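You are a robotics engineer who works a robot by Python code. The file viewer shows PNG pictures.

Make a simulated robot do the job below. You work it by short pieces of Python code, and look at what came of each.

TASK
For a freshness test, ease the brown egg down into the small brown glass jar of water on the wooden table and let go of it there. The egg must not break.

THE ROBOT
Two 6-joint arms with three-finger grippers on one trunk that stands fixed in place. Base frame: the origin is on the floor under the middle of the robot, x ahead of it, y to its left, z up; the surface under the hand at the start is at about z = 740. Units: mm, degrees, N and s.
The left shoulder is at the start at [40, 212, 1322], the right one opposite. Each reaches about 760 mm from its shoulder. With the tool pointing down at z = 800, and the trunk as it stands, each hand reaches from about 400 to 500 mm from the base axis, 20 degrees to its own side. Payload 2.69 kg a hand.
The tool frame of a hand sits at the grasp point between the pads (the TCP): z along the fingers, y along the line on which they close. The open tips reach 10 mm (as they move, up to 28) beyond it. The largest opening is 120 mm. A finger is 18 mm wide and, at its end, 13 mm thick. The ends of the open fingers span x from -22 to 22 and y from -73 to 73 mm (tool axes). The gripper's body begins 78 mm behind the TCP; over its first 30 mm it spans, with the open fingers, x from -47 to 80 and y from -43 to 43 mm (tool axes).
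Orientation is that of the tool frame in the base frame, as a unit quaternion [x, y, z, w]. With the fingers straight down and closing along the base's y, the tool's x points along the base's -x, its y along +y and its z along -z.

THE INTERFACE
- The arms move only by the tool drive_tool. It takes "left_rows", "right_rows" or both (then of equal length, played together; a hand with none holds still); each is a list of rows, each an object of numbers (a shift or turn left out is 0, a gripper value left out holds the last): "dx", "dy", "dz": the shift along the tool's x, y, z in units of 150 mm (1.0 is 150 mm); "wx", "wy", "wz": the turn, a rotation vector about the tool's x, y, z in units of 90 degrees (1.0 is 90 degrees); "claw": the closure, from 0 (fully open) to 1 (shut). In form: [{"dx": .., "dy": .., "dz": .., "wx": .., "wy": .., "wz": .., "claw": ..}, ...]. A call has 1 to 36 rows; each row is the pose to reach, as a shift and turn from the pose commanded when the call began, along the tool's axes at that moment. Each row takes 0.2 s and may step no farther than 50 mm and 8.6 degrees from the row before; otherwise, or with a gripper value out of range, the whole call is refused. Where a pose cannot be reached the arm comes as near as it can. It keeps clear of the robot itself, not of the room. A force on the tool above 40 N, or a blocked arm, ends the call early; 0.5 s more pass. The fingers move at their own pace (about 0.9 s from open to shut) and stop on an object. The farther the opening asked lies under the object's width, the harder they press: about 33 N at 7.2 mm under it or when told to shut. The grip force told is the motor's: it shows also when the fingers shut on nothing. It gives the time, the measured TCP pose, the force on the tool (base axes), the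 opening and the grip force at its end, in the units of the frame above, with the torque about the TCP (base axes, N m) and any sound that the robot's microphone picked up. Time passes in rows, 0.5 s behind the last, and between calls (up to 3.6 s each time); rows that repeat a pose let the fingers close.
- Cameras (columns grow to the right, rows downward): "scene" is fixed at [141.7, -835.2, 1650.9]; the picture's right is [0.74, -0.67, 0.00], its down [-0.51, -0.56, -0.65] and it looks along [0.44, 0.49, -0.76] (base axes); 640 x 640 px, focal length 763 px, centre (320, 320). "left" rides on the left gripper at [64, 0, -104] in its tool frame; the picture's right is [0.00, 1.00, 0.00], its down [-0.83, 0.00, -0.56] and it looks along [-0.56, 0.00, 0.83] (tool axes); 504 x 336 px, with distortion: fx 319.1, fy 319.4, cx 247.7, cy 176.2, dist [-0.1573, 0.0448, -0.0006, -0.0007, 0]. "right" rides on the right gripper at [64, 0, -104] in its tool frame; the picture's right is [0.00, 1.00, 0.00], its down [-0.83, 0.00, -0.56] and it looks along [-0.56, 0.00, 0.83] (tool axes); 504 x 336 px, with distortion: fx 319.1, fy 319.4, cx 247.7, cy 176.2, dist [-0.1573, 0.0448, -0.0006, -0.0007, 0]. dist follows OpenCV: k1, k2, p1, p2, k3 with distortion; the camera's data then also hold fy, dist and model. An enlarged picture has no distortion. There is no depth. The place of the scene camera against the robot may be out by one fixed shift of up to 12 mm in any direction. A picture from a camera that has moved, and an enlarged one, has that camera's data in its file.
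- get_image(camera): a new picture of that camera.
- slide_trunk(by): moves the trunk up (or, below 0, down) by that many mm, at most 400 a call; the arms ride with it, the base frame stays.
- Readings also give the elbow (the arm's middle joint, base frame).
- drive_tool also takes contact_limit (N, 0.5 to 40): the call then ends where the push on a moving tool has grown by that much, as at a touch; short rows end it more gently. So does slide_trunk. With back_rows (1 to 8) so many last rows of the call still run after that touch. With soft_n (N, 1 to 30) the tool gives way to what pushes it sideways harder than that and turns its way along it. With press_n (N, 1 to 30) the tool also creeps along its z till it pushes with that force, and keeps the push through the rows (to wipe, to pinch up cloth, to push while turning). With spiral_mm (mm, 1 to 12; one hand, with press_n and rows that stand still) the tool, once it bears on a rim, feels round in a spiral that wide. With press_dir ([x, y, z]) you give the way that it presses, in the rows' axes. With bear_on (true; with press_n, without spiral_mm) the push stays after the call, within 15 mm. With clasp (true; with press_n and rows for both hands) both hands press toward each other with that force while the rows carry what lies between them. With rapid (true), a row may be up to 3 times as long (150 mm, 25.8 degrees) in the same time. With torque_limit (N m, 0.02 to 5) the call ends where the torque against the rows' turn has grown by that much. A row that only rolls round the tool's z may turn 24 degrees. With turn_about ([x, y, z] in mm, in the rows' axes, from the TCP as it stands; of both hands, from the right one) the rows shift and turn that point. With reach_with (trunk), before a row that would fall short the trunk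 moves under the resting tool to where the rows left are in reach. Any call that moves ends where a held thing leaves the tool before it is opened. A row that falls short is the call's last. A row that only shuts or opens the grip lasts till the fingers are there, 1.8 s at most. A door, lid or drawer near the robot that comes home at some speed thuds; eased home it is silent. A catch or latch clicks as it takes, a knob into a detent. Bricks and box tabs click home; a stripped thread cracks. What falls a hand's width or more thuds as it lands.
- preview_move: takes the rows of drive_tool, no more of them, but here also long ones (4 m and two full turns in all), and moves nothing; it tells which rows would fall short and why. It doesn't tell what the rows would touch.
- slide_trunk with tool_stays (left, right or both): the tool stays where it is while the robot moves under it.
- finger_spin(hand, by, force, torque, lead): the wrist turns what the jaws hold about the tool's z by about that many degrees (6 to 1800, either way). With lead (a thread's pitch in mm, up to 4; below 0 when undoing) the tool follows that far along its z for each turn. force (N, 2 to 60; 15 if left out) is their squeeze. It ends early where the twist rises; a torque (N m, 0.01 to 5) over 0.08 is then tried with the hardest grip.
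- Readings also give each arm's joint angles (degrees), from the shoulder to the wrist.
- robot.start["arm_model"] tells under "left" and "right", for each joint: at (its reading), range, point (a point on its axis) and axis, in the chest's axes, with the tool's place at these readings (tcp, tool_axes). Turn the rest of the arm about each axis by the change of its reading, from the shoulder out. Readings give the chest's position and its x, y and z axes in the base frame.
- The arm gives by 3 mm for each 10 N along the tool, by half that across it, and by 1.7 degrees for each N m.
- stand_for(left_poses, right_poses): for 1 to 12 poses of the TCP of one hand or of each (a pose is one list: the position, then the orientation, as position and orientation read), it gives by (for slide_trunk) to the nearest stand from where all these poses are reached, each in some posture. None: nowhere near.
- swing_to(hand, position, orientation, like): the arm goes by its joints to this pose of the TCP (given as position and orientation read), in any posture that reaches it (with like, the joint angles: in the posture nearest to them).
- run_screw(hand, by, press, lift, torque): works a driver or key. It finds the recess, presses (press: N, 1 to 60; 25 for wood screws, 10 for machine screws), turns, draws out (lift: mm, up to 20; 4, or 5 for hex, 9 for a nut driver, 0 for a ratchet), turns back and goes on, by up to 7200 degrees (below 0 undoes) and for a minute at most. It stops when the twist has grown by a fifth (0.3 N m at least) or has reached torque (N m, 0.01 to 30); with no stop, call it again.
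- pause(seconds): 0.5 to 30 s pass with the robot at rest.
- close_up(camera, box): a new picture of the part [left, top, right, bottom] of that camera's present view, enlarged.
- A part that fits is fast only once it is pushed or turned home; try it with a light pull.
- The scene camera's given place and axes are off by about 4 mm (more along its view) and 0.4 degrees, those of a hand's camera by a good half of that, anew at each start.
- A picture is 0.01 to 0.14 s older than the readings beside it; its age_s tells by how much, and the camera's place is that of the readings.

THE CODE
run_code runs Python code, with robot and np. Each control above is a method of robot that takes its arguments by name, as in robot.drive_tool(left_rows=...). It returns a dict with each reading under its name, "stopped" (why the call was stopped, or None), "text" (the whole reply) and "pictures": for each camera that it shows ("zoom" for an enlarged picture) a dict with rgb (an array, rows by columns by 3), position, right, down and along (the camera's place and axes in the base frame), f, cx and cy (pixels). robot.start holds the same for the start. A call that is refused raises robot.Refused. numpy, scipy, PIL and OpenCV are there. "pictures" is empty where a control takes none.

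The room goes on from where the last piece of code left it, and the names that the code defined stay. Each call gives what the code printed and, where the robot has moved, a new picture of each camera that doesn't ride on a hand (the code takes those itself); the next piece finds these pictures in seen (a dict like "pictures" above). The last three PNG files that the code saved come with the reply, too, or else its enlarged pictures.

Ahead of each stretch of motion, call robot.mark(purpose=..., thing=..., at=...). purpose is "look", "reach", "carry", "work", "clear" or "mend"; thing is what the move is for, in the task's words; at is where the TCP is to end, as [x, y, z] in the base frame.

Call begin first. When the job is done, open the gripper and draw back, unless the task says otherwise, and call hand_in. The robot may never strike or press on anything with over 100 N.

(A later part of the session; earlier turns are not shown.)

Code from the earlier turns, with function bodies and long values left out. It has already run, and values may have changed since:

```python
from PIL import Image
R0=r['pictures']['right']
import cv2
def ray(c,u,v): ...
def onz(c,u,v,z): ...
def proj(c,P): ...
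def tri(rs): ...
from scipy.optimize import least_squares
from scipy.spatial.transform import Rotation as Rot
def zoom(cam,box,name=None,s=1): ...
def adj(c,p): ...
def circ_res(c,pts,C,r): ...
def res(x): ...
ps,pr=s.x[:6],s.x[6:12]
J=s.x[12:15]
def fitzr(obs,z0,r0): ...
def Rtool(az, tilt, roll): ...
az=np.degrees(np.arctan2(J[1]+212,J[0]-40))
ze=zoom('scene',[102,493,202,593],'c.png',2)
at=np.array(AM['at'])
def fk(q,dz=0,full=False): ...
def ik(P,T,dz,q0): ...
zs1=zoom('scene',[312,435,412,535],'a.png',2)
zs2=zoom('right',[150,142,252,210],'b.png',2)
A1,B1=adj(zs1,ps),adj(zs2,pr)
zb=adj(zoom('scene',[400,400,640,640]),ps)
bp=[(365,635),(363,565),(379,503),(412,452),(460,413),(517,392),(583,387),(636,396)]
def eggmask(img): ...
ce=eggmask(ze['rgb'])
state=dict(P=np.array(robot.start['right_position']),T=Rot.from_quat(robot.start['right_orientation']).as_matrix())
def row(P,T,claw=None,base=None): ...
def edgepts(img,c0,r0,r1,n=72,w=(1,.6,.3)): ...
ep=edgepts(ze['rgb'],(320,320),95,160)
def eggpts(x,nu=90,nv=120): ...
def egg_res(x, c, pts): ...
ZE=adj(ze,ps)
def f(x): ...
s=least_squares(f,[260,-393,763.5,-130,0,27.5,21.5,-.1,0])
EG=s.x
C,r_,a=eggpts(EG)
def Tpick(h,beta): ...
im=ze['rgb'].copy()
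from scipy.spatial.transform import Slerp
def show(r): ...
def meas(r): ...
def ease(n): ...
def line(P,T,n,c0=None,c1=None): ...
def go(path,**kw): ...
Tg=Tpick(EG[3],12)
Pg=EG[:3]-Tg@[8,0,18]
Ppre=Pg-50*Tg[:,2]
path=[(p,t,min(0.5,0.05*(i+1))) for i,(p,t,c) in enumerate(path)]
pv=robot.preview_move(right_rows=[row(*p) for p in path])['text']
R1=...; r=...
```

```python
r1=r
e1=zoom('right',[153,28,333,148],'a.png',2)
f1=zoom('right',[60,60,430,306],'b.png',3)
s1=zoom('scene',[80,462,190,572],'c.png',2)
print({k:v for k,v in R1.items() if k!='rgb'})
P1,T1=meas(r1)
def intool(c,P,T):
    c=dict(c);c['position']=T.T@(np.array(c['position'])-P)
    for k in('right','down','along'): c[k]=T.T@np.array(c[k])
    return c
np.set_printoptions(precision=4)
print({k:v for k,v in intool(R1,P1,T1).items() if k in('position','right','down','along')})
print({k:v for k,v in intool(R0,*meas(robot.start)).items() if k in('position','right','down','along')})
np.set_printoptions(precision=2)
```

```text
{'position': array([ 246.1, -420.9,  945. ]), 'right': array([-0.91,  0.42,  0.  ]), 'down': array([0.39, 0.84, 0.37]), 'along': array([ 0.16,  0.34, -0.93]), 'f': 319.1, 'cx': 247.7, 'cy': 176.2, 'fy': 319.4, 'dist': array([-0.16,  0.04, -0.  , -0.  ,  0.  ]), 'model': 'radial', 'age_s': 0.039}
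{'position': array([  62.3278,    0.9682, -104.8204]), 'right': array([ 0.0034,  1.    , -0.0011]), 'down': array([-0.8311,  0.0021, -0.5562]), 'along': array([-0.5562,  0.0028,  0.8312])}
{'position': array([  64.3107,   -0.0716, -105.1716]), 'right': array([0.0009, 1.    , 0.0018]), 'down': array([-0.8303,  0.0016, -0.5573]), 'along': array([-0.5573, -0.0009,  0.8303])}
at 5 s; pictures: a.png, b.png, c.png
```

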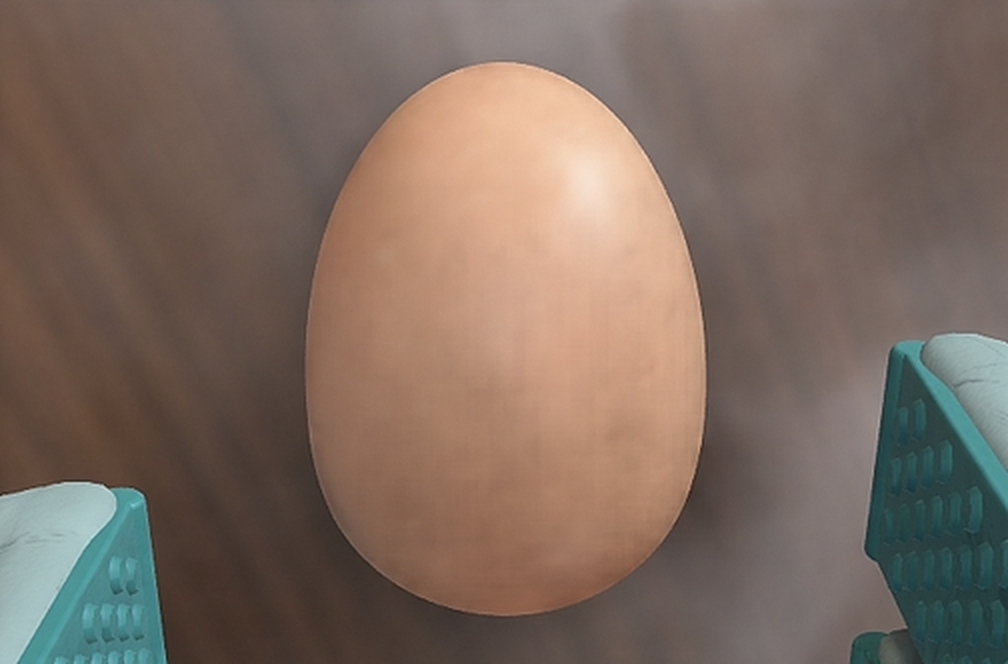

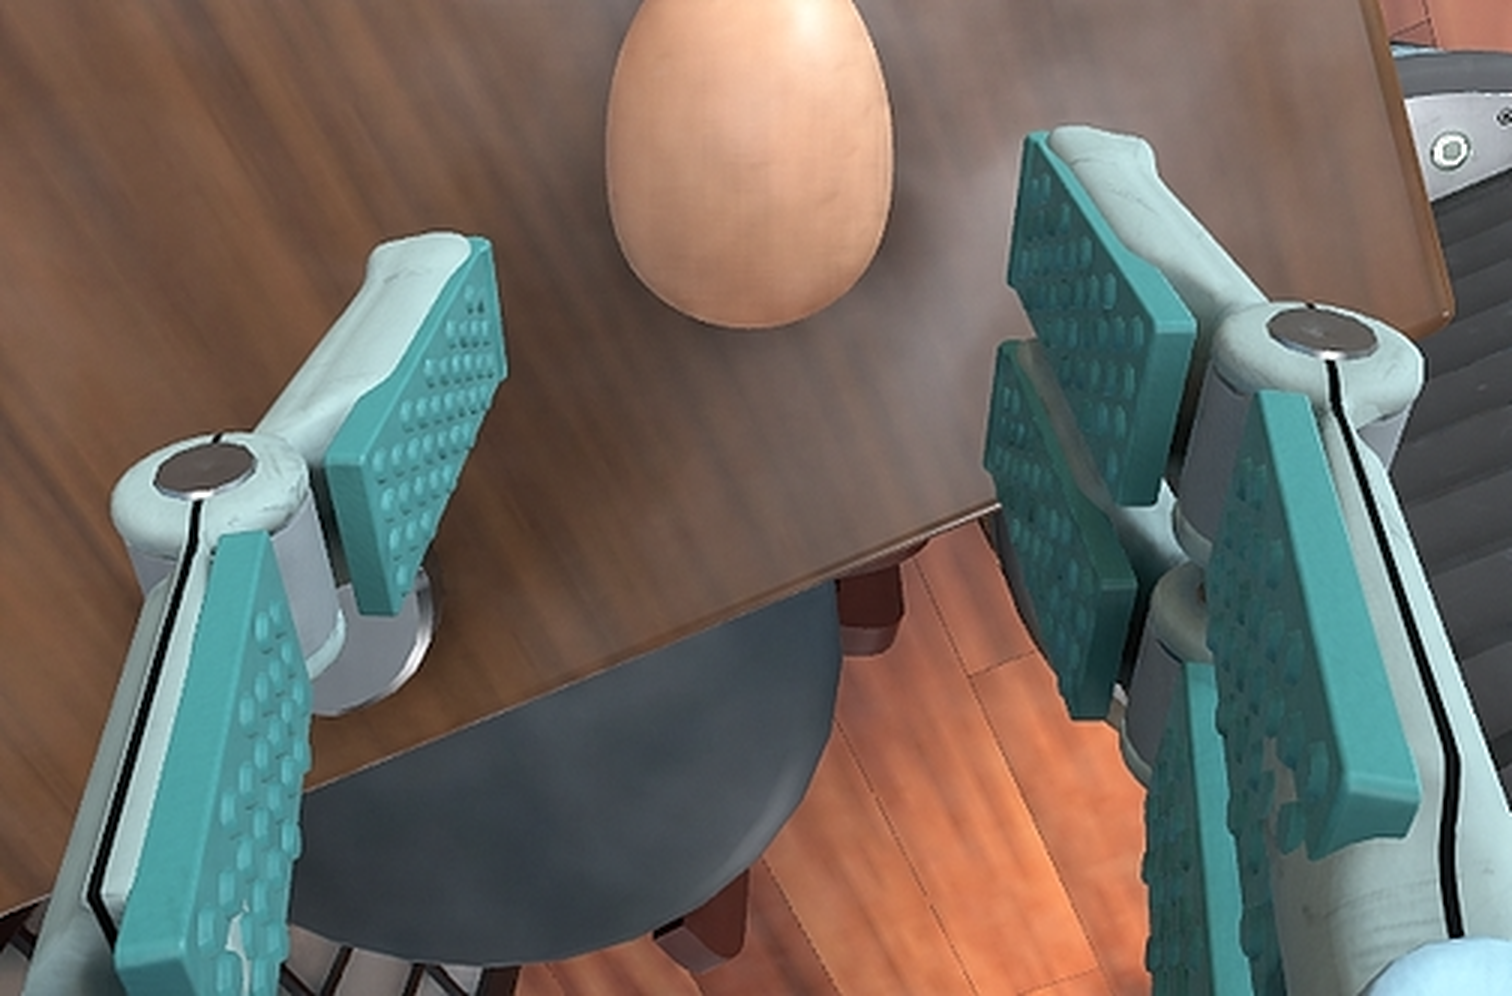

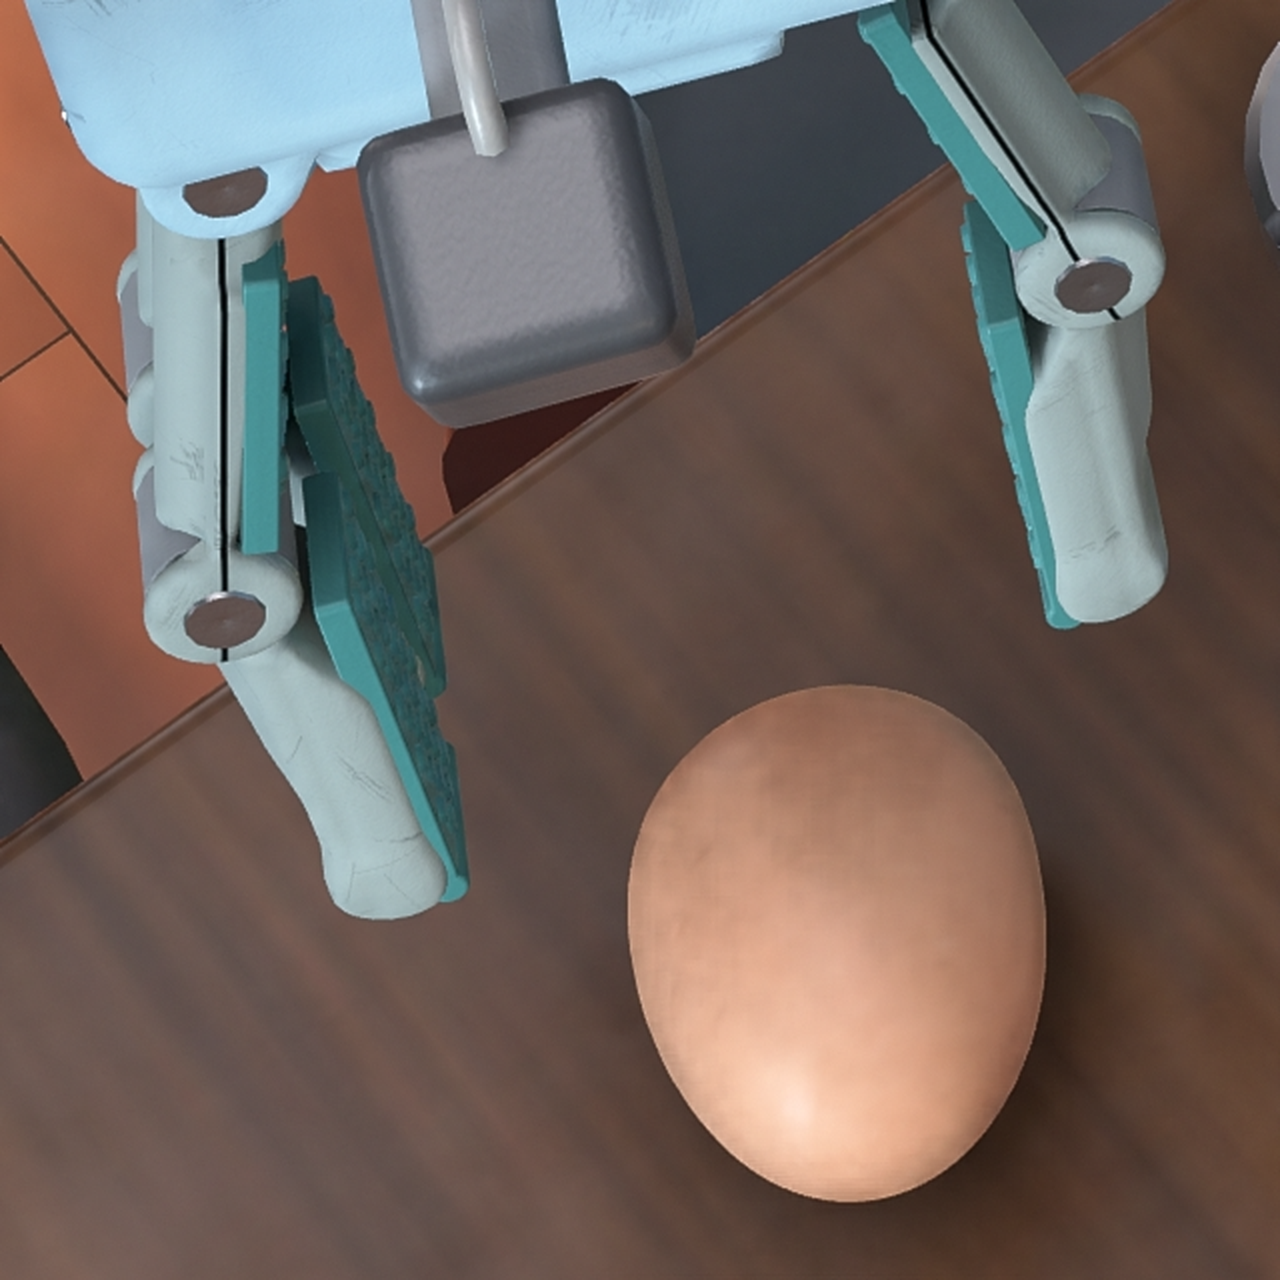

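```python
HC0=dict(position=np.array([64.,0,-104.5]),right=np.array([0,1.,0]),down=np.array([-0.8307,0,-0.5567]),along=np.array([-0.5567,0,0.8307]))
def hc(c,p):
    d=dict(c);d.update(HC0);return adj(d,p)
def px(uv,s): return (np.array(uv,float)+.5)/s-.5
def feats(tip,Lp,h,ky,kz,kx):
    return dict(t9=(9,-h,tip),tm9=(-9,-h,tip),r9=(9,-h,tip-Lp),rm9=(-9,-h,tip-Lp),t22=(22,h,tip),t4=(4,h,tip),tm4=(-4,h,tip),tm22=(-22,h,tip),
      r22=(22,h,tip-Lp),r4=(4,h,tip-Lp),rm4=(-4,h,tip-Lp),rm22=(-22,h,tip-Lp),kt=(kx,-h-ky,tip-kz),kf=(13+kx,h+ky,tip-kz))
oH=dict(t9=(492,238),tm9=(508,375),r9=(361,462),rm9=(394,615),t22=(1026,133),t4=(1007,283),tm4=(998,342),tm22=(983,465),r22=(1156,328),r4=(1118,505),rm4=(1100,585),rm22=(1071,718),kt=(205,468),kf=(1321,331))
oH0=dict(t9=(190,265),tm9=(210,338),t22=(797,209),t4=(778,288),tm4=(768,323),tm22=(750,388))
oS=dict(t22=(468,898),t4=(455,745),tm4=(446,692),tm22=(433,548),r22=(347,607),r4=(340,473),rm4=(326,402),rm22=(319,277),t9=(1048,630),r9=(988,326),kf=(223,622),kt=(1093,286))
S1=intool(adj(s1,ps),P1,T1)
def res2(x):
    F=feats(*x[12:18]);F0=feats(10,x[13],x[14]+29.7,*x[15:18]);o=list(x[:6]/[2,2,2,.4,.4,.4])+list(x[6:12]/[4,4,4,.3,.3,.3])
    for obs,c,sc_,FF,sg in((oH,hc(f1,x[:6]),3,F,.3),(oH0,hc(R0,x[:6]),2,F0,.5),(oS,adj(S1,x[6:12]),2,F,.3)):
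        for k,uv in obs.items():
            oo,d=ray(c,*px(uv,sc_));o+=list(np.cross(np.array(FF[k])-oo,d)/sg)
    return np.array(o)
s=least_squares(res2,np.r_[np.zeros(12),27,40,30.2,10,45,10]);print(s.x,s.cost);ph=s.x[:6];ps1=s.x[6:12];FG=s.x[12:]
epH=edgepts(e1['rgb'],(253,172),85,155,w=(1,0,-.8));epS=edgepts(s1['rgb'],(419,468),85,145)
def tobase(c,P,T):
    c=dict(c);c['position']=T@np.array(c['position'])+P
    for k in('right','down','along'): c[k]=T@np.array(c[k])
    return c
cH=tobase(hc(e1,ph),P1,T1);cS=tobase(adj(S1,ps1),P1,T1)
s=least_squares(lambda x:np.r_[egg_res(x,cH,epH),egg_res(x,cS,epS)]/.15,EG);E1=s.x;print(E1,s.cost)
C,r_,a=eggpts(E1);print('widest',r_.max()*2,(C[r_.argmax()]-E1[:3])@a,'low',(C[:,2]-r_*np.sqrt(1-a[2]**2)).min(),'tool',T1.T@(E1[:3]-P1),T1.T@a)
s=least_squares(lambda x:np.r_[egg_res(x,e1,epH),egg_res(x,adj(s1,ps),epS)]/.15,EG);print('raw',s.x,s.cost)
im=e1['rgb'].copy()
for p in epH: cv2.circle(im,tuple(int(round(v)) for v in p),1,(0,255,0),-1)
Image.fromarray(im).save('a.png')
```

```text
[-0.83  0.68 -0.79 -0.33  0.59 -0.56 -3.59 -5.69 -4.85 -0.23  0.34 -0.1  26.09 47.14 31.23 12.25 50.48  9.91] 118.14227651896377
[ 255.18 -404.82  762.17 -114.13   10.44   28.18   21.32   -0.15    0.11] 27.88085157582628
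widest 43.201643508229694 -5.436562451117564 low 739.429779393029 tool [ 6.7  -0.32 70.32] [ 1.   -0.01  0.02]
raw [ 255.95 -402.39  759.05 -114.      6.23   28.44   21.6    -0.11    0.07] 1799.103095454273
at 5 s; pictures: a.png
```

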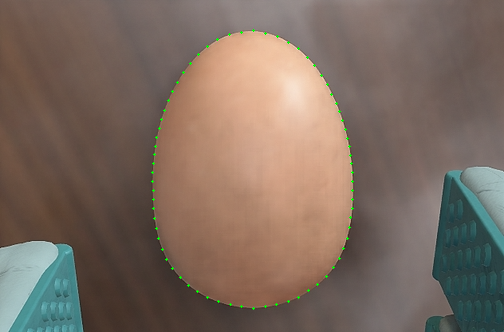

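```python
def feats(tip,Lp,h,ky,kz,kx,dt=0,hw=9,fo=13):
    g=h+dt
    return dict(t9=(hw,-g,tip),tm9=(-hw,-g,tip),r9=(hw,-h,tip-Lp),rm9=(-hw,-h,tip-Lp),t22=(fo+hw,g,tip),t4=(fo-hw,g,tip),tm4=(hw-fo,g,tip),tm22=(-fo-hw,g,tip),
      r22=(fo+hw,h,tip-Lp),r4=(fo-hw,h,tip-Lp),rm4=(hw-fo,h,tip-Lp),rm22=(-fo-hw,h,tip-Lp),kt=(kx,-h-ky,tip-kz),kf=(fo+kx,h+ky,tip-kz))
def res2(x,pr_=False):
    F=feats(*x[12:20]);F0=feats(x[21],x[13],x[20],*x[15:20]);o=list(x[:6]/[2,2,2,.4,.4,.4])+list(x[6:12]/[4,4,4,.3,.3,.3])+[(x[21]-10)/.5]
    for obs,c,sc_,FF,sg in((oH,hc(f1,x[:6]),3,F,.3),(oH0,hc(R0,x[:6]),2,F0,.5),(oS,adj(S1,x[6:12]),2,F,.3)):
        for k,uv in obs.items():
            oo,d=ray(c,*px(uv,sc_));v=np.array(FF[k])-oo;e=v-d*(v@d);o+=list(e/sg)
            if pr_ and np.linalg.norm(e)>.5:print(k,sc_,e)
    return np.array(o)
s=least_squares(res2,np.r_[np.zeros(12),27,40,30.2,10,45,10,0,9,60,10],loss='soft_l1');print(s.x,s.cost);res2(s.x,True)
ph=s.x[:6];ps1=s.x[6:12];FG=s.x[12:]
cH=tobase(hc(e1,ph),P1,T1);cS=tobase(adj(S1,ps1),P1,T1)
s=least_squares(lambda x:np.r_[egg_res(x,cH,epH),egg_res(x,cS,epS)]/.15,EG);E1=s.x;print(E1,s.cost)
C,r_,a=eggpts(E1);print('widest',r_.max()*2,(C[r_.argmax()]-E1[:3])@a,'low',(C[:,2]-r_*np.sqrt(1-a[2]**2)).min(),'tool',T1.T@(E1[:3]-P1),T1.T@a)
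print(np.c_[(C-E1[:3])@a,2*r_][30:62:3].T)
```

```text
[ 0.31  1.73  0.15  0.1  -0.03 -0.38 -0.37 -0.08  0.83  0.2  -0.05 -0.1  25.59 45.92 32.2  11.04 50.25 10.47 -1.97  8.83 62.59  9.98] 20.332724366042225
t22 2 [-0.62 -0.41 -0.45]
t4 2 [0.5  0.12 0.4 ]
tm22 2 [0.63 0.15 0.53]
r4 2 [-0.36  0.49 -0.4 ]
rm22 2 [-0.3   0.42 -0.34]
r9 2 [0.44 0.08 0.39]
[ 255.85 -404.43  761.94 -114.21   10.89   28.18   21.28   -0.15    0.12] 21.83495102978766
widest 43.14007324290797 -5.436312821608401 low 739.154937992719 tool [ 6.02 -0.76 70.41] [ 1.   -0.01  0.02]
[[ 13.8   11.13   8.33   5.44   2.48  -0.5   -3.47  -6.41  -9.27 -12.03 -14.66]
 [ 35.41  37.49  39.26  40.73  41.86  42.66  43.08  43.1   42.67  41.75  40.32]]
at 5 s; pictures: none, as the robot has not moved
```

```python
def cl(w): return 1-w/120
Pg=state['P']+state['T']@np.array([-8,-0.75,52.0])
robot.mark(purpose='reach',thing='the brown egg',at=[float(v) for v in Pg])
path=line(Pg,Tg,7)
ws=[60,60,60,60,56.5,53,49.5]
path=[(p,t,cl(w)) for (p,t,_),w in zip(path,ws)]+[(Pg,Tg,cl(44.4)),(Pg,Tg,cl(41.0))]
r=go(path);r2=r
f2=zoom('right',[110,55,380,235],'a.png',3)
s2=zoom('scene',[95,480,205,590],'b.png',2)
```

```text
stopped: None t 7.6
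  right_position [263.6, -389.4, 775.7]
  right_orientation [-0.532, 0.84, -0.058, -0.087]
  right_force [0.4, 0.0, 0.6]
  right_ft_torque [-0.04, 0.02, -0.03]
  right_opening 42.2
  right_finger_force 7.3
  right_joint angles [-5.7, 33.4, 0.0, 108.2, 23.4, -105.9, -57.0]
  right_elbow [44.1, -374.2, 973.9]
  chest position [0.7, -0.3, 1221.6]
at 8 s; pictures: scene, a.png, b.png
```

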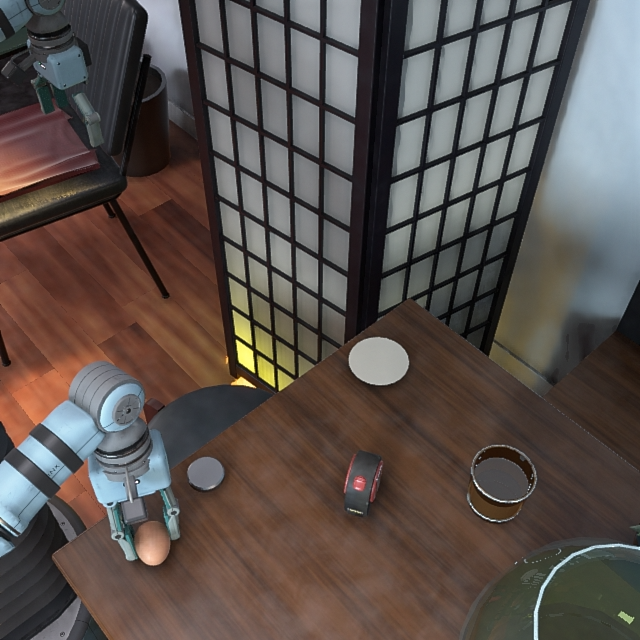

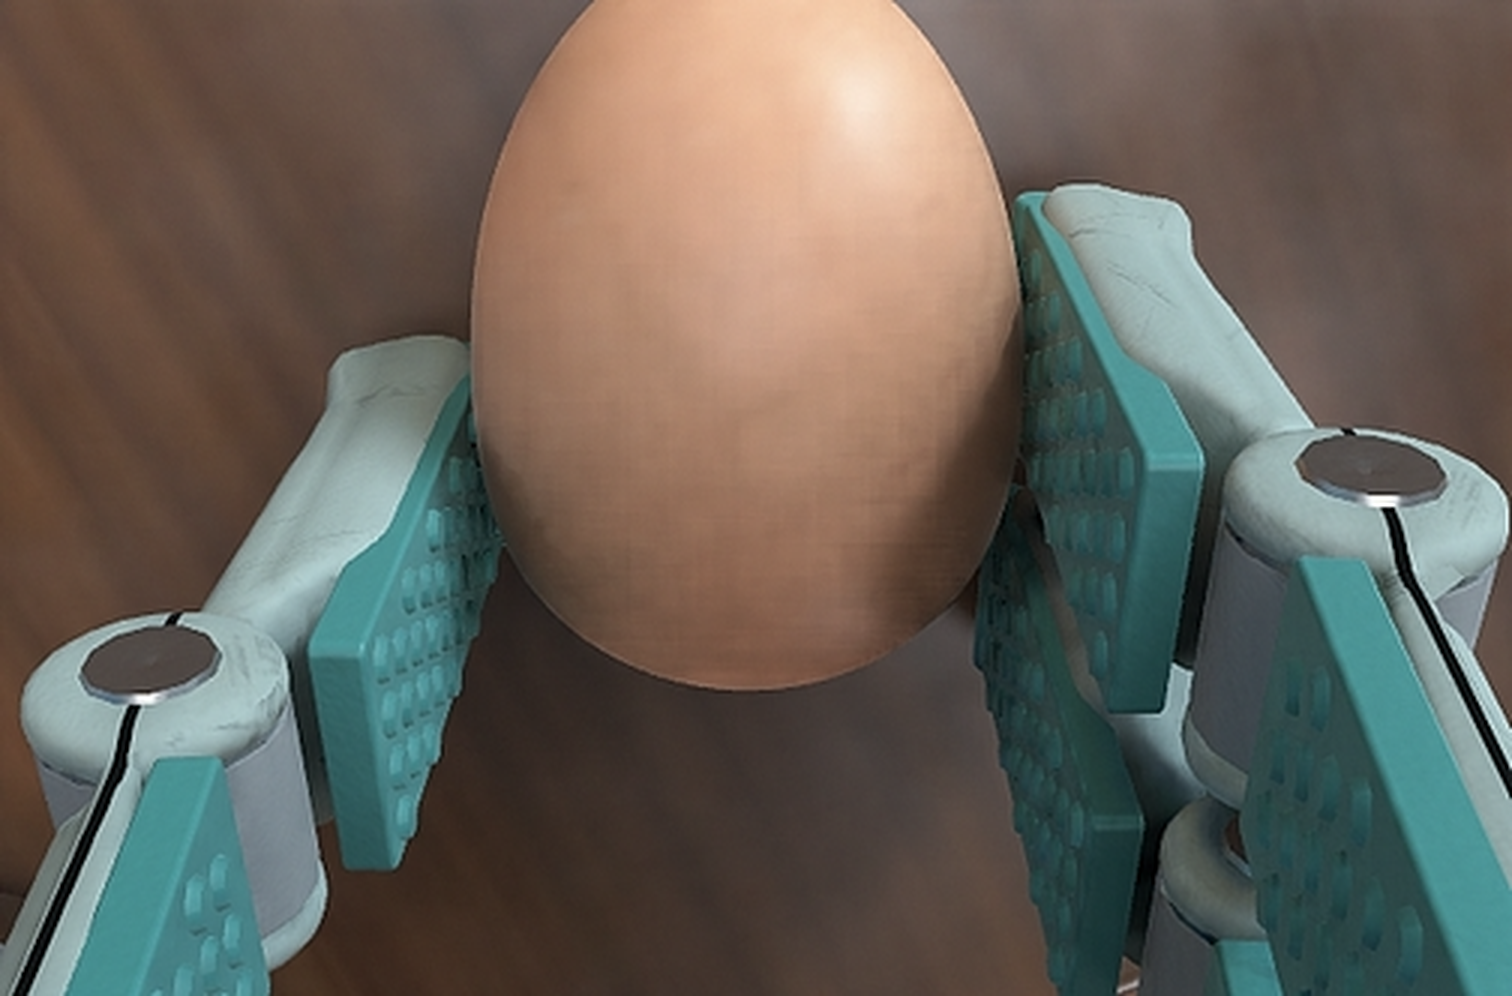

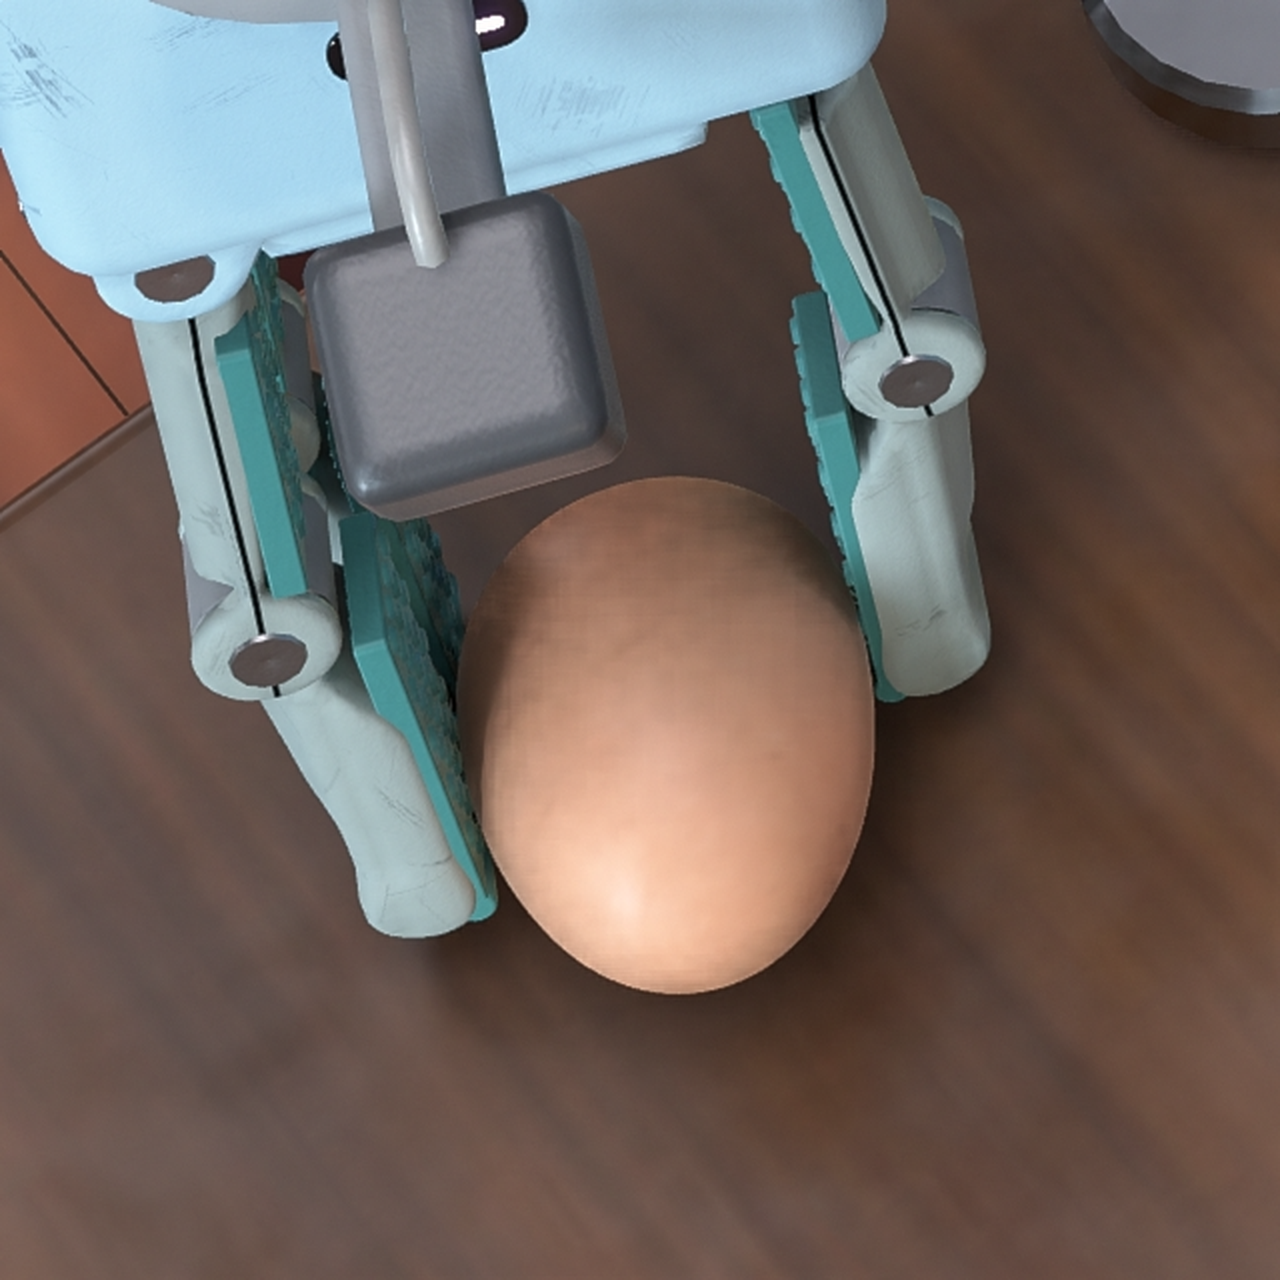

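```python
P2,T2=meas(r2)
e2=zoom('right',[110,20,380,200],'a.png',2)
oH2=dict(r9=(362,655),rm9=(397,869),t22=(1017,197),r22=(1146,464),r4=(1111,711),rm4=(1092,824),tm22=(975,665),kt=(150,659),kf=(1371,464))
oS2=dict(t22=(497,915),r22=(385,642),r4=(372,513),t9=(880,703),r9=(812,420),rm9=(793,298),kf=(267,662),kt=(915,383))
S2=intool(adj(s2,ps),P2,T2)
def res3(x):
    F=feats(x[3],FG[1],x[4],FG[3],FG[4],FG[5],x[5],FG[7]);o=list((x[:3]-ps1[:3])/1.5)
    for obs,c,sc_ in((oH2,hc(f2,ph),3),(oS2,adj(S2,np.r_[x[:3],ps1[3:]]),2)):
        for k,uv in obs.items():
            oo,d=ray(c,*px(uv,sc_));v=np.array(F[k])-oo;o+=list((v-d*(v@d))/.3)
    return np.array(o)
s=least_squares(res3,[0,0,0,27,23,-2]);print(s.x,s.cost);G2=s.x
epH=edgepts(e2['rgb'],(249,170),80,135,w=(1,0,-.8));epS=edgepts(s2['rgb'],(333,367),85,145,w=(1,0,-.8))
cH=tobase(hc(e2,ph),P2,T2);cS=tobase(adj(S2,np.r_[G2[:3],ps1[3:]]),P2,T2)
s=least_squares(lambda x:np.r_[egg_res(x,cH,epH),egg_res(x,cS,epS)]/.15,E1,loss='soft_l1');E2=s.x;print(E2,s.cost)
C,r_,a=eggpts(E2);EW=T2.T@(E2[:3]-5.2*a-P2);EA=T2.T@a;print('widest',r_.max()*2,EW,EA)
im=e2['rgb'].copy()
for p in epH: cv2.circle(im,tuple(int(round(v)) for v in p),1,(0,255,0),-1)
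Image.fromarray(im).resize((1008,664)).save('a.png')
sv=np.array([np.cos(np.radians(az)),np.sin(np.radians(az)),0]);lv=np.array([-sv[1],sv[0],0]);zv=np.array([0,0,1.])
for th in (54,55,56,57,58):
  for dz in (-340,-370):
    T=Rtool(az,th,-10);P=J+2*sv-15*lv+3*zv-T@EW
    q,e=ik(P,T,dz,[70,36,0,35,0,-50,0]);pp=fk(q,dz,True)[2];print(th,dz,P,q,round(e,1),np.linalg.norm(pp[5]-pp[1]).round(1),pp[3],T[:,1])
```

```text
[-0.69 -0.69  1.68 26.7  22.79 -1.67] 13.287796562450445
[ 254.47 -406.39  762.   -105.76    8.88   26.02   22.54   -0.38    0.28] 228.53356751951645
widest 49.53159359880272 [10.87  1.92 17.13] [ 0.99 -0.16  0.05]
54 -340 [ 609.82 -652.75  833.35] [ 80.35  38.24   0.    11.99   7.03 -39.88 -11.31] 6.9 534.9 [ 271.51 -393.84  970.83] [ 0.5   0.85 -0.14]
54 -370 [ 609.82 -652.75  833.35] [ 84.38  38.27   0.    11.99   4.84 -43.07 -11.63] 6.6 534.9 [ 271.64 -393.95  957.13] [ 0.5   0.85 -0.14]
55 -340 [ 609.56 -652.55  833.22] [ 79.97  38.24   0.    11.99   7.29 -38.74 -11.32] 4.7 534.9 [ 271.43 -393.84  969.28] [ 0.51  0.85 -0.14]
55 -370 [ 609.56 -652.55  833.22] [ 84.02  38.28   0.    11.99   5.1  -41.97 -11.65] 4.2 534.9 [ 271.63 -394.    955.68] [ 0.51  0.85 -0.14]
56 -340 [ 609.29 -652.36  833.08] [ 79.57  38.24   0.    11.99   7.56 -37.59 -11.33] 2.5 534.9 [ 271.34 -393.83  967.69] [ 0.51  0.85 -0.14]
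56 -370 [ 609.29 -652.36  833.08] [ 83.65  38.29   0.    11.99   5.36 -40.86 -11.67] 1.9 534.9 [ 271.61 -394.05  954.19] [ 0.51  0.85 -0.14]
57 -340 [ 609.03 -652.17  832.94] [ 79.17  38.23   0.    11.99   7.83 -36.41 -11.35] 0.3 534.9 [ 271.24 -393.82  966.05] [ 0.51  0.85 -0.15]
57 -370 [ 609.03 -652.17  832.94] [ 80.62  38.49   0.    16.57   6.7  -42.17 -10.94] 0.0 534.5 [ 270.79 -394.83  942.07] [ 0.51  0.85 -0.15]
58 -340 [ 608.77 -651.97  832.79] [ 73.25  38.67   0.    21.49   9.75 -40.14  -9.14] 0.0 533.1 [ 267.01 -395.58  942.68] [ 0.51  0.85 -0.15]
58 -370 [ 608.77 -651.97  832.79] [ 76.    38.91   0.    23.8    8.43 -44.67  -9.38] 0.0 532.1 [ 267.92 -396.52  923.82] [ 0.51  0.85 -0.15]
at 8 s; pictures: a.png
```

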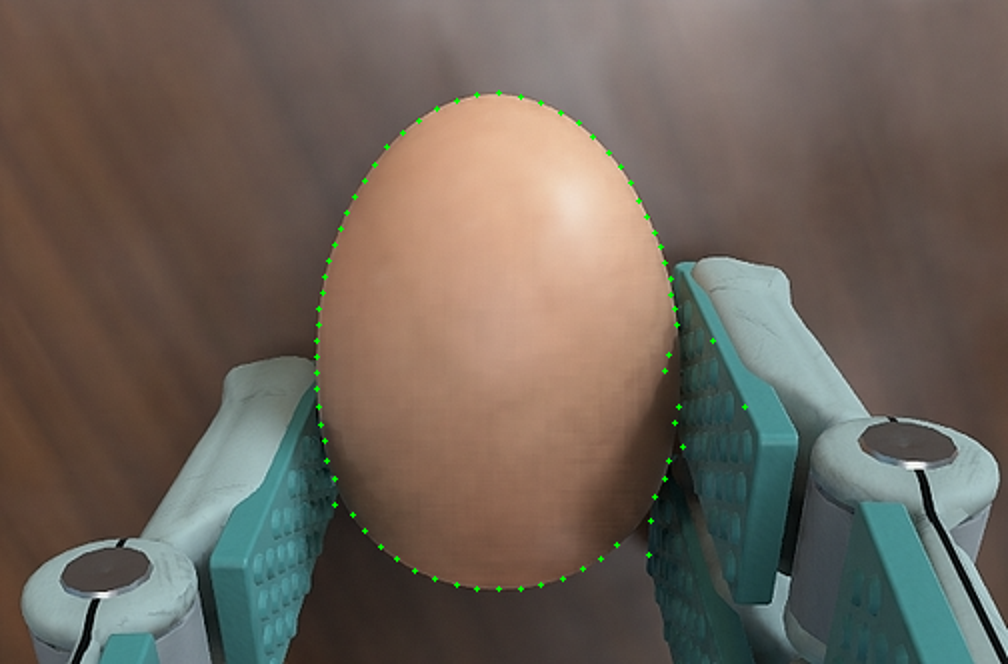

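```python
def clean(p,c0,thr=1.2):
    d=p-np.array(c0);r=np.hypot(*d.T);a=np.arctan2(d[:,1],d[:,0])
    M=np.stack([np.ones_like(a)]+[f(k*a) for k in range(1,6) for f in(np.cos,np.sin)],1)
    s=least_squares(lambda x:M@x-r,np.r_[np.median(r),np.zeros(10)],loss='soft_l1',f_scale=.3)
    s=least_squares(lambda x:M@x-r,s.x,loss='cauchy',f_scale=.5)
    rf=M@s.x;r=np.where(abs(rf-r)<thr,r,rf)
    return np.array(c0)+np.c_[r*np.cos(a),r*np.sin(a)]
epH=clean(edgepts(e2['rgb'],(249,170),80,135,w=(1,0,-.8)),(249,170));epS=clean(edgepts(s2['rgb'],(333,367),95,135,w=(1,0,-.8)),(333,367))
s=least_squares(lambda x:np.r_[egg_res(np.r_[x,E1[5:]],cH,epH),egg_res(np.r_[x,E1[5:]],cS,epS)]/.15,E1[:5],loss='soft_l1');E2=np.r_[s.x,E1[5:]];print(E2,s.cost)
C,r_,a=eggpts(E2);EW=T2.T@(E2[:3]-5.2*a-P2);EA=T2.T@a;print('widest',r_.max()*2,EW,EA)
Tj=Rtool(az,58,-10);Pj=J-55*sv-15*lv+58*zv-Tj@EW
n=26;P0=state['P'];sl=Slerp([0,1],Rot.from_matrix([state['T'],Tj]))
B=[P0,P0+[0,0,95],Pj-130*sv+[0,0,15],Pj]
path=[]
for u in ease(n):
    p=(1-u)**3*B[0]+3*u*(1-u)**2*B[1]+3*u*u*(1-u)*B[2]+u**3*B[3]
    v=np.clip(u/0.97,0,1);v=0.5*v+0.5*v*v*(3-2*v)
    path.append((p,sl(v).as_matrix(),None))
q=np.array(r2['right_joint angles']);pp_,tt_=P0,state['T']
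for p,t,_ in path:
    q,e=ik(p,t,-100,q);print(p.round(),(p+t@EW).round(),(p+t@[85,0,-104]).round(),q.round(),round(e,1),np.linalg.norm(p-pp_).round(),np.degrees(Rot.from_matrix(tt_.T@t).magnitude()).round(1));pp_,tt_=p,t
print(robot.preview_move(right_rows=[row(*p) for p in path])['text'])
```

```text
[ 256.4  -404.97  761.1  -114.3    11.52   28.18   21.28   -0.15    0.12] 85.51741084266772
widest 43.14007324290797 [ 8.54  0.02 17.81] [ 1.   -0.02  0.01]
[ 263. -388.  777.] [ 258. -399.  761.] [ 236. -443.  896.] [  -6.   33.    0.  108.   23. -106.  -57.] 0.0 1.0 0.2
[ 263. -388.  781.] [ 258. -399.  765.] [ 235. -443.  899.] [  -6.   34.    0.  109.   24. -106.  -56.] 0.0 4.0 0.8
[ 263. -388.  786.] [ 258. -399.  770.] [ 232. -444.  904.] [  -6.   35.    0.  111.   26. -106.  -53.] 0.0 6.0 1.3
[ 265. -389.  793.] [ 260. -400.  777.] [ 230. -445.  910.] [  -7.   37.    0.  112.   28. -106.  -50.] 0.0 7.0 2.0
[ 268. -392.  802.] [ 263. -402.  785.] [ 227. -446.  917.] [  -8.   40.    0.  114.   31. -104.  -46.] 0.0 9.0 2.7
[ 273. -395.  811.] [ 268. -405.  794.] [ 225. -449.  924.] [  -8.   43.    0.  115.   34. -102.  -41.] 0.0 11.0 3.5
[ 280. -401.  821.] [ 276. -410.  804.] [ 223. -453.  931.] [ -9.  47.   0. 116.  37. -98. -36.] 0.0 13.0 4.4
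[ 289. -408.  830.] [ 286. -417.  813.] [ 222. -457.  936.] [-11.  51.   0. 117.  41. -94. -29.] 0.0 16.0 5.3
[ 301. -417.  840.] [ 298. -426.  823.] [ 223. -462.  940.] [-12.  56.   0. 117.  43. -88. -23.] 0.0 18.0 6.1
[ 316. -429.  849.] [ 314. -437.  831.] [ 226. -468.  941.] [-13.  60.   0. 116.  44. -81. -16.] 0.0 21.0 6.9
[ 333. -442.  858.] [ 332. -450.  840.] [ 232. -474.  940.] [-14.  63.   0. 115.  45. -74.  -9.] 0.0 23.0 7.5
[ 352. -457.  865.] [ 352. -464.  847.] [ 241. -480.  937.] [-14.  65.   0. 112.  43. -69.  -3.] 0.0 25.0 7.9
[ 373. -473.  872.] [ 374. -479.  854.] [ 254. -485.  933.] [-12.  64.   0. 109.  41. -65.   2.] 0.0 27.0 8.1
[ 395. -489.  878.] [ 397. -496.  859.] [ 270. -491.  926.] [ -9.  62.   0. 105.  38. -62.   6.] 0.0 28.0 8.1
[ 417. -506.  882.] [ 420. -513.  864.] [ 289. -496.  919.] [ -5.  58.   0. 101.  34. -59.   9.] 0.0 28.0 7.8
[ 439. -523.  885.] [ 444. -530.  867.] [ 309. -502.  911.] [ -1.  55.   0.  96.  30. -57.  11.] 0.0 28.0 7.3
[ 461. -539.  888.] [ 466. -546.  870.] [ 331. -507.  903.] [  4.  51.   0.  90.  26. -54.  12.] 0.0 27.0 6.7
[ 481. -555.  889.] [ 487. -561.  871.] [ 353. -513.  896.] [  9.  47.   0.  83.  22. -51.  13.] 0.0 25.0 5.9
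[ 499. -569.  890.] [ 506. -575.  872.] [ 374. -519.  889.] [ 14.  44.   0.  76.  18. -47.  14.] 0.0 23.0 5.0
[ 516. -581.  889.] [ 522. -588.  872.] [ 393. -525.  884.] [ 19.  42.   0.  69.  15. -43.  15.] 0.0 20.0 4.1
[ 530. -591.  889.] [ 537. -599.  872.] [ 410. -531.  879.] [ 24.  40.   0.  62.  13. -40.  15.] 0.0 18.0 3.2
[ 541. -600.  888.] [ 549. -607.  872.] [ 424. -536.  875.] [ 28.  38.   0.  55.  11. -36.  15.] 0.0 15.0 2.4
[ 550. -607.  887.] [ 558. -614.  871.] [ 435. -540.  872.] [ 32.  37.   0.  49.  10. -32.  15.] 0.0 11.0 1.7
[ 557. -612.  887.] [ 565. -619.  870.] [ 442. -545.  871.] [ 35.  36.   0.  43.  10. -29.  13.] 0.0 8.0 0.4
[ 561. -615.  886.] [ 569. -622.  870.] [ 446. -548.  870.] [ 38.  36.   0.  39.  10. -27.  10.] 0.0 5.0 0.0
[ 562. -616.  886.] [ 570. -623.  869.] [ 447. -549.  870.] [ 39.  36.   0.  38.  11. -27.  10.] 0.0 2.0 0.0
every row is in reach
at 8 s; pictures: scene
```

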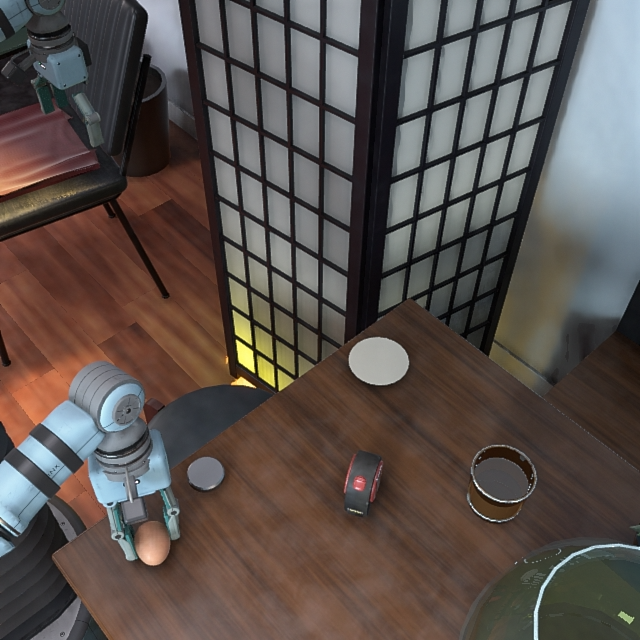

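```python
Pend=J+2*sv-15*lv+3*zv-Tj@EW
robot.mark(purpose='carry',thing='the brown egg',at=[float(v) for v in Pend])
r=go(path);r3=r
R3=robot.get_image(camera='right')['pictures']['right'];Image.fromarray(R3['rgb']).resize((1008,672),Image.LANCZOS).save('a.png')
e3=zoom('right',[110,20,380,200],'b.png',2)
j3=zoom('right',[160,0,410,166])
s3=zoom('scene',[410,375,570,535])
L3=robot.get_image(camera='left')['pictures']['left'];Image.fromarray(L3['rgb']).save('c.png')
```

```text
stopped: stopped in row 7 (right hand): the held thing left the tool; the commanded pose is now the measured one t 9.2
  right_position [278.1, -400.1, 819.2]
  right_orientation [-0.453, 0.888, -0.079, -0.014]
  right_force [0.1, 1.0, 0.2]
  right_ft_torque [0.01, 0.03, 0.0]
  right_opening 41.7
  right_finger_force 0.1
  right_joint angles [-9.1, 46.6, 0.0, 116.2, 37.2, -99.2, -36.6]
  right_elbow [35.1, -426.4, 1017.9]
  chest position [0.8, -0.5, 1221.6]
at 9 s; pictures: scene, a.png, b.png, c.png
```

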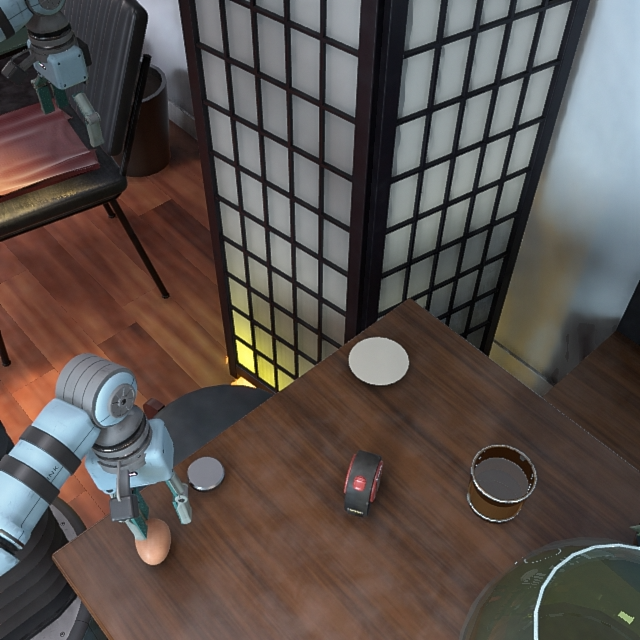

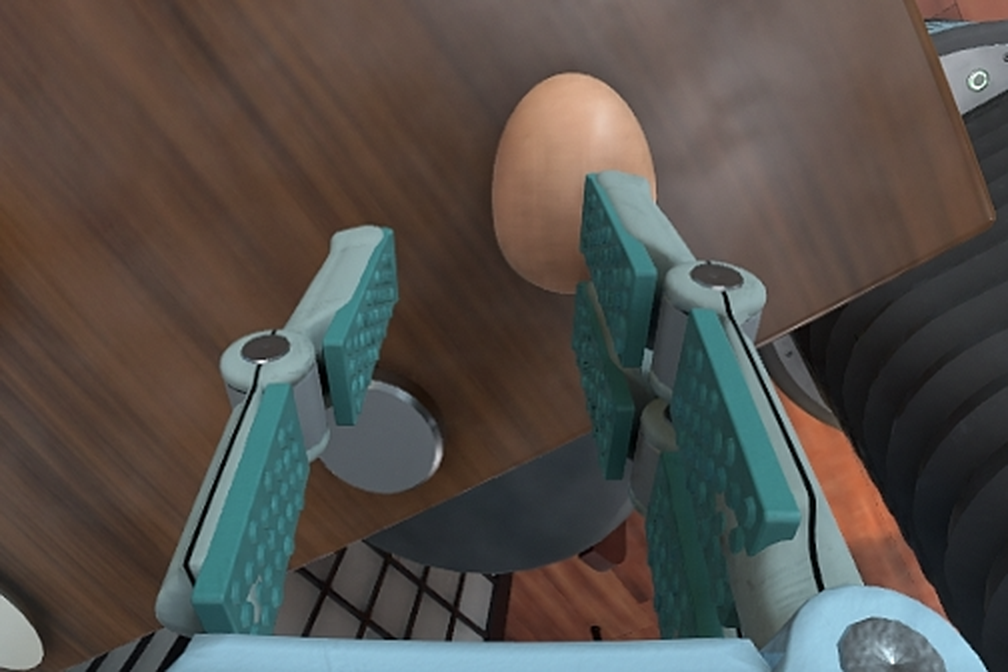

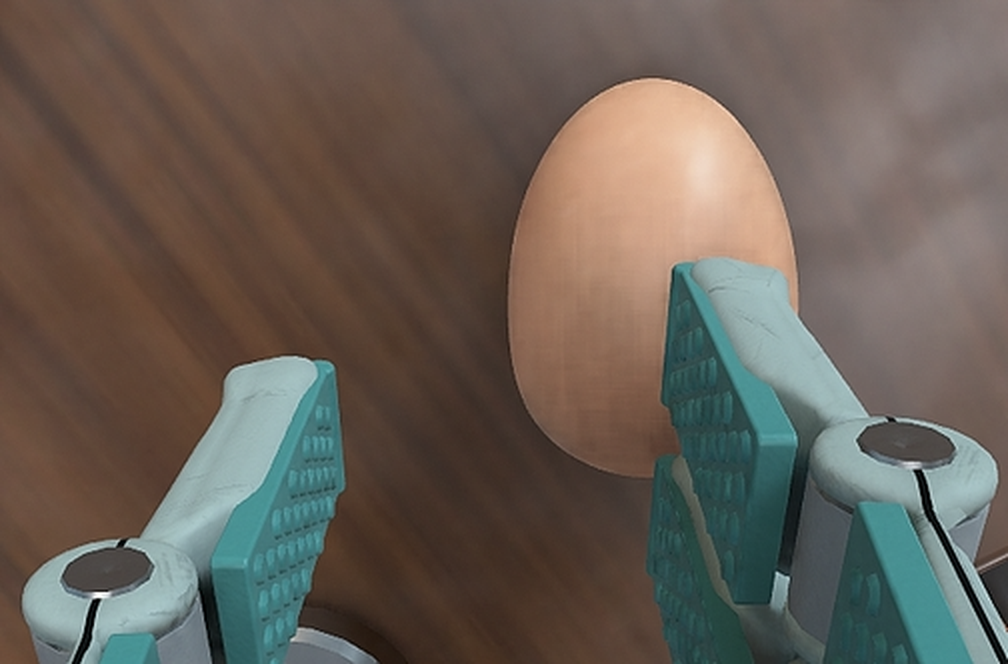

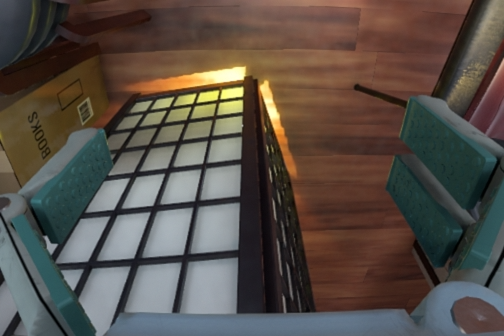

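```python
print(r3['text'])
P3,T3=meas(r3)
s3=zoom('scene',[95,480,205,590],'a.png',2)
e3b=zoom('right',[197,30,377,150],'b.png',2)
```

```text
time: 9.2
left_position: [551.9, 211.8, 920.3]
left_orientation: [-0.001, 1.0, 0.0, 0.0]
left_force: [-0.8, -0.6, -0.3]
left_ft_torque: [-0.03, -0.05, 0.0]
left_opening: 120.0
left_finger_force: 0.0
left_joint angles: [62.7, 0.0, 0.0, 40.9, 0.0, -103.6, 0.0]
left_elbow: [310.6, 208.1, 1111.7]
right_position: [278.1, -400.1, 819.2]
right_orientation: [-0.453, 0.888, -0.079, -0.014]
right_force: [0.1, 1.0, 0.2]
right_ft_torque: [0.01, 0.03, 0.0]
right_opening: 41.7
right_finger_force: 0.1
right_joint angles: [-9.1, 46.6, 0.0, 116.2, 37.2, -99.2, -36.6]
right_elbow: [35.1, -426.4, 1017.9]
right joints allow a turn about the tool's z of: [200.0, -130.0]
trunk travel left (down, up): [-349.0, 149.0]
chest position: [0.8, -0.5, 1221.6]
chest axes: [[1.0, 0.0, -0.0002], [0.0, 1.0, 0.0002], [0.0002, -0.0002, 1.0]]
stopped in row 7 (right hand): the held thing left the tool; the commanded pose is now the measured one
at 9 s; pictures: a.png, b.png
```

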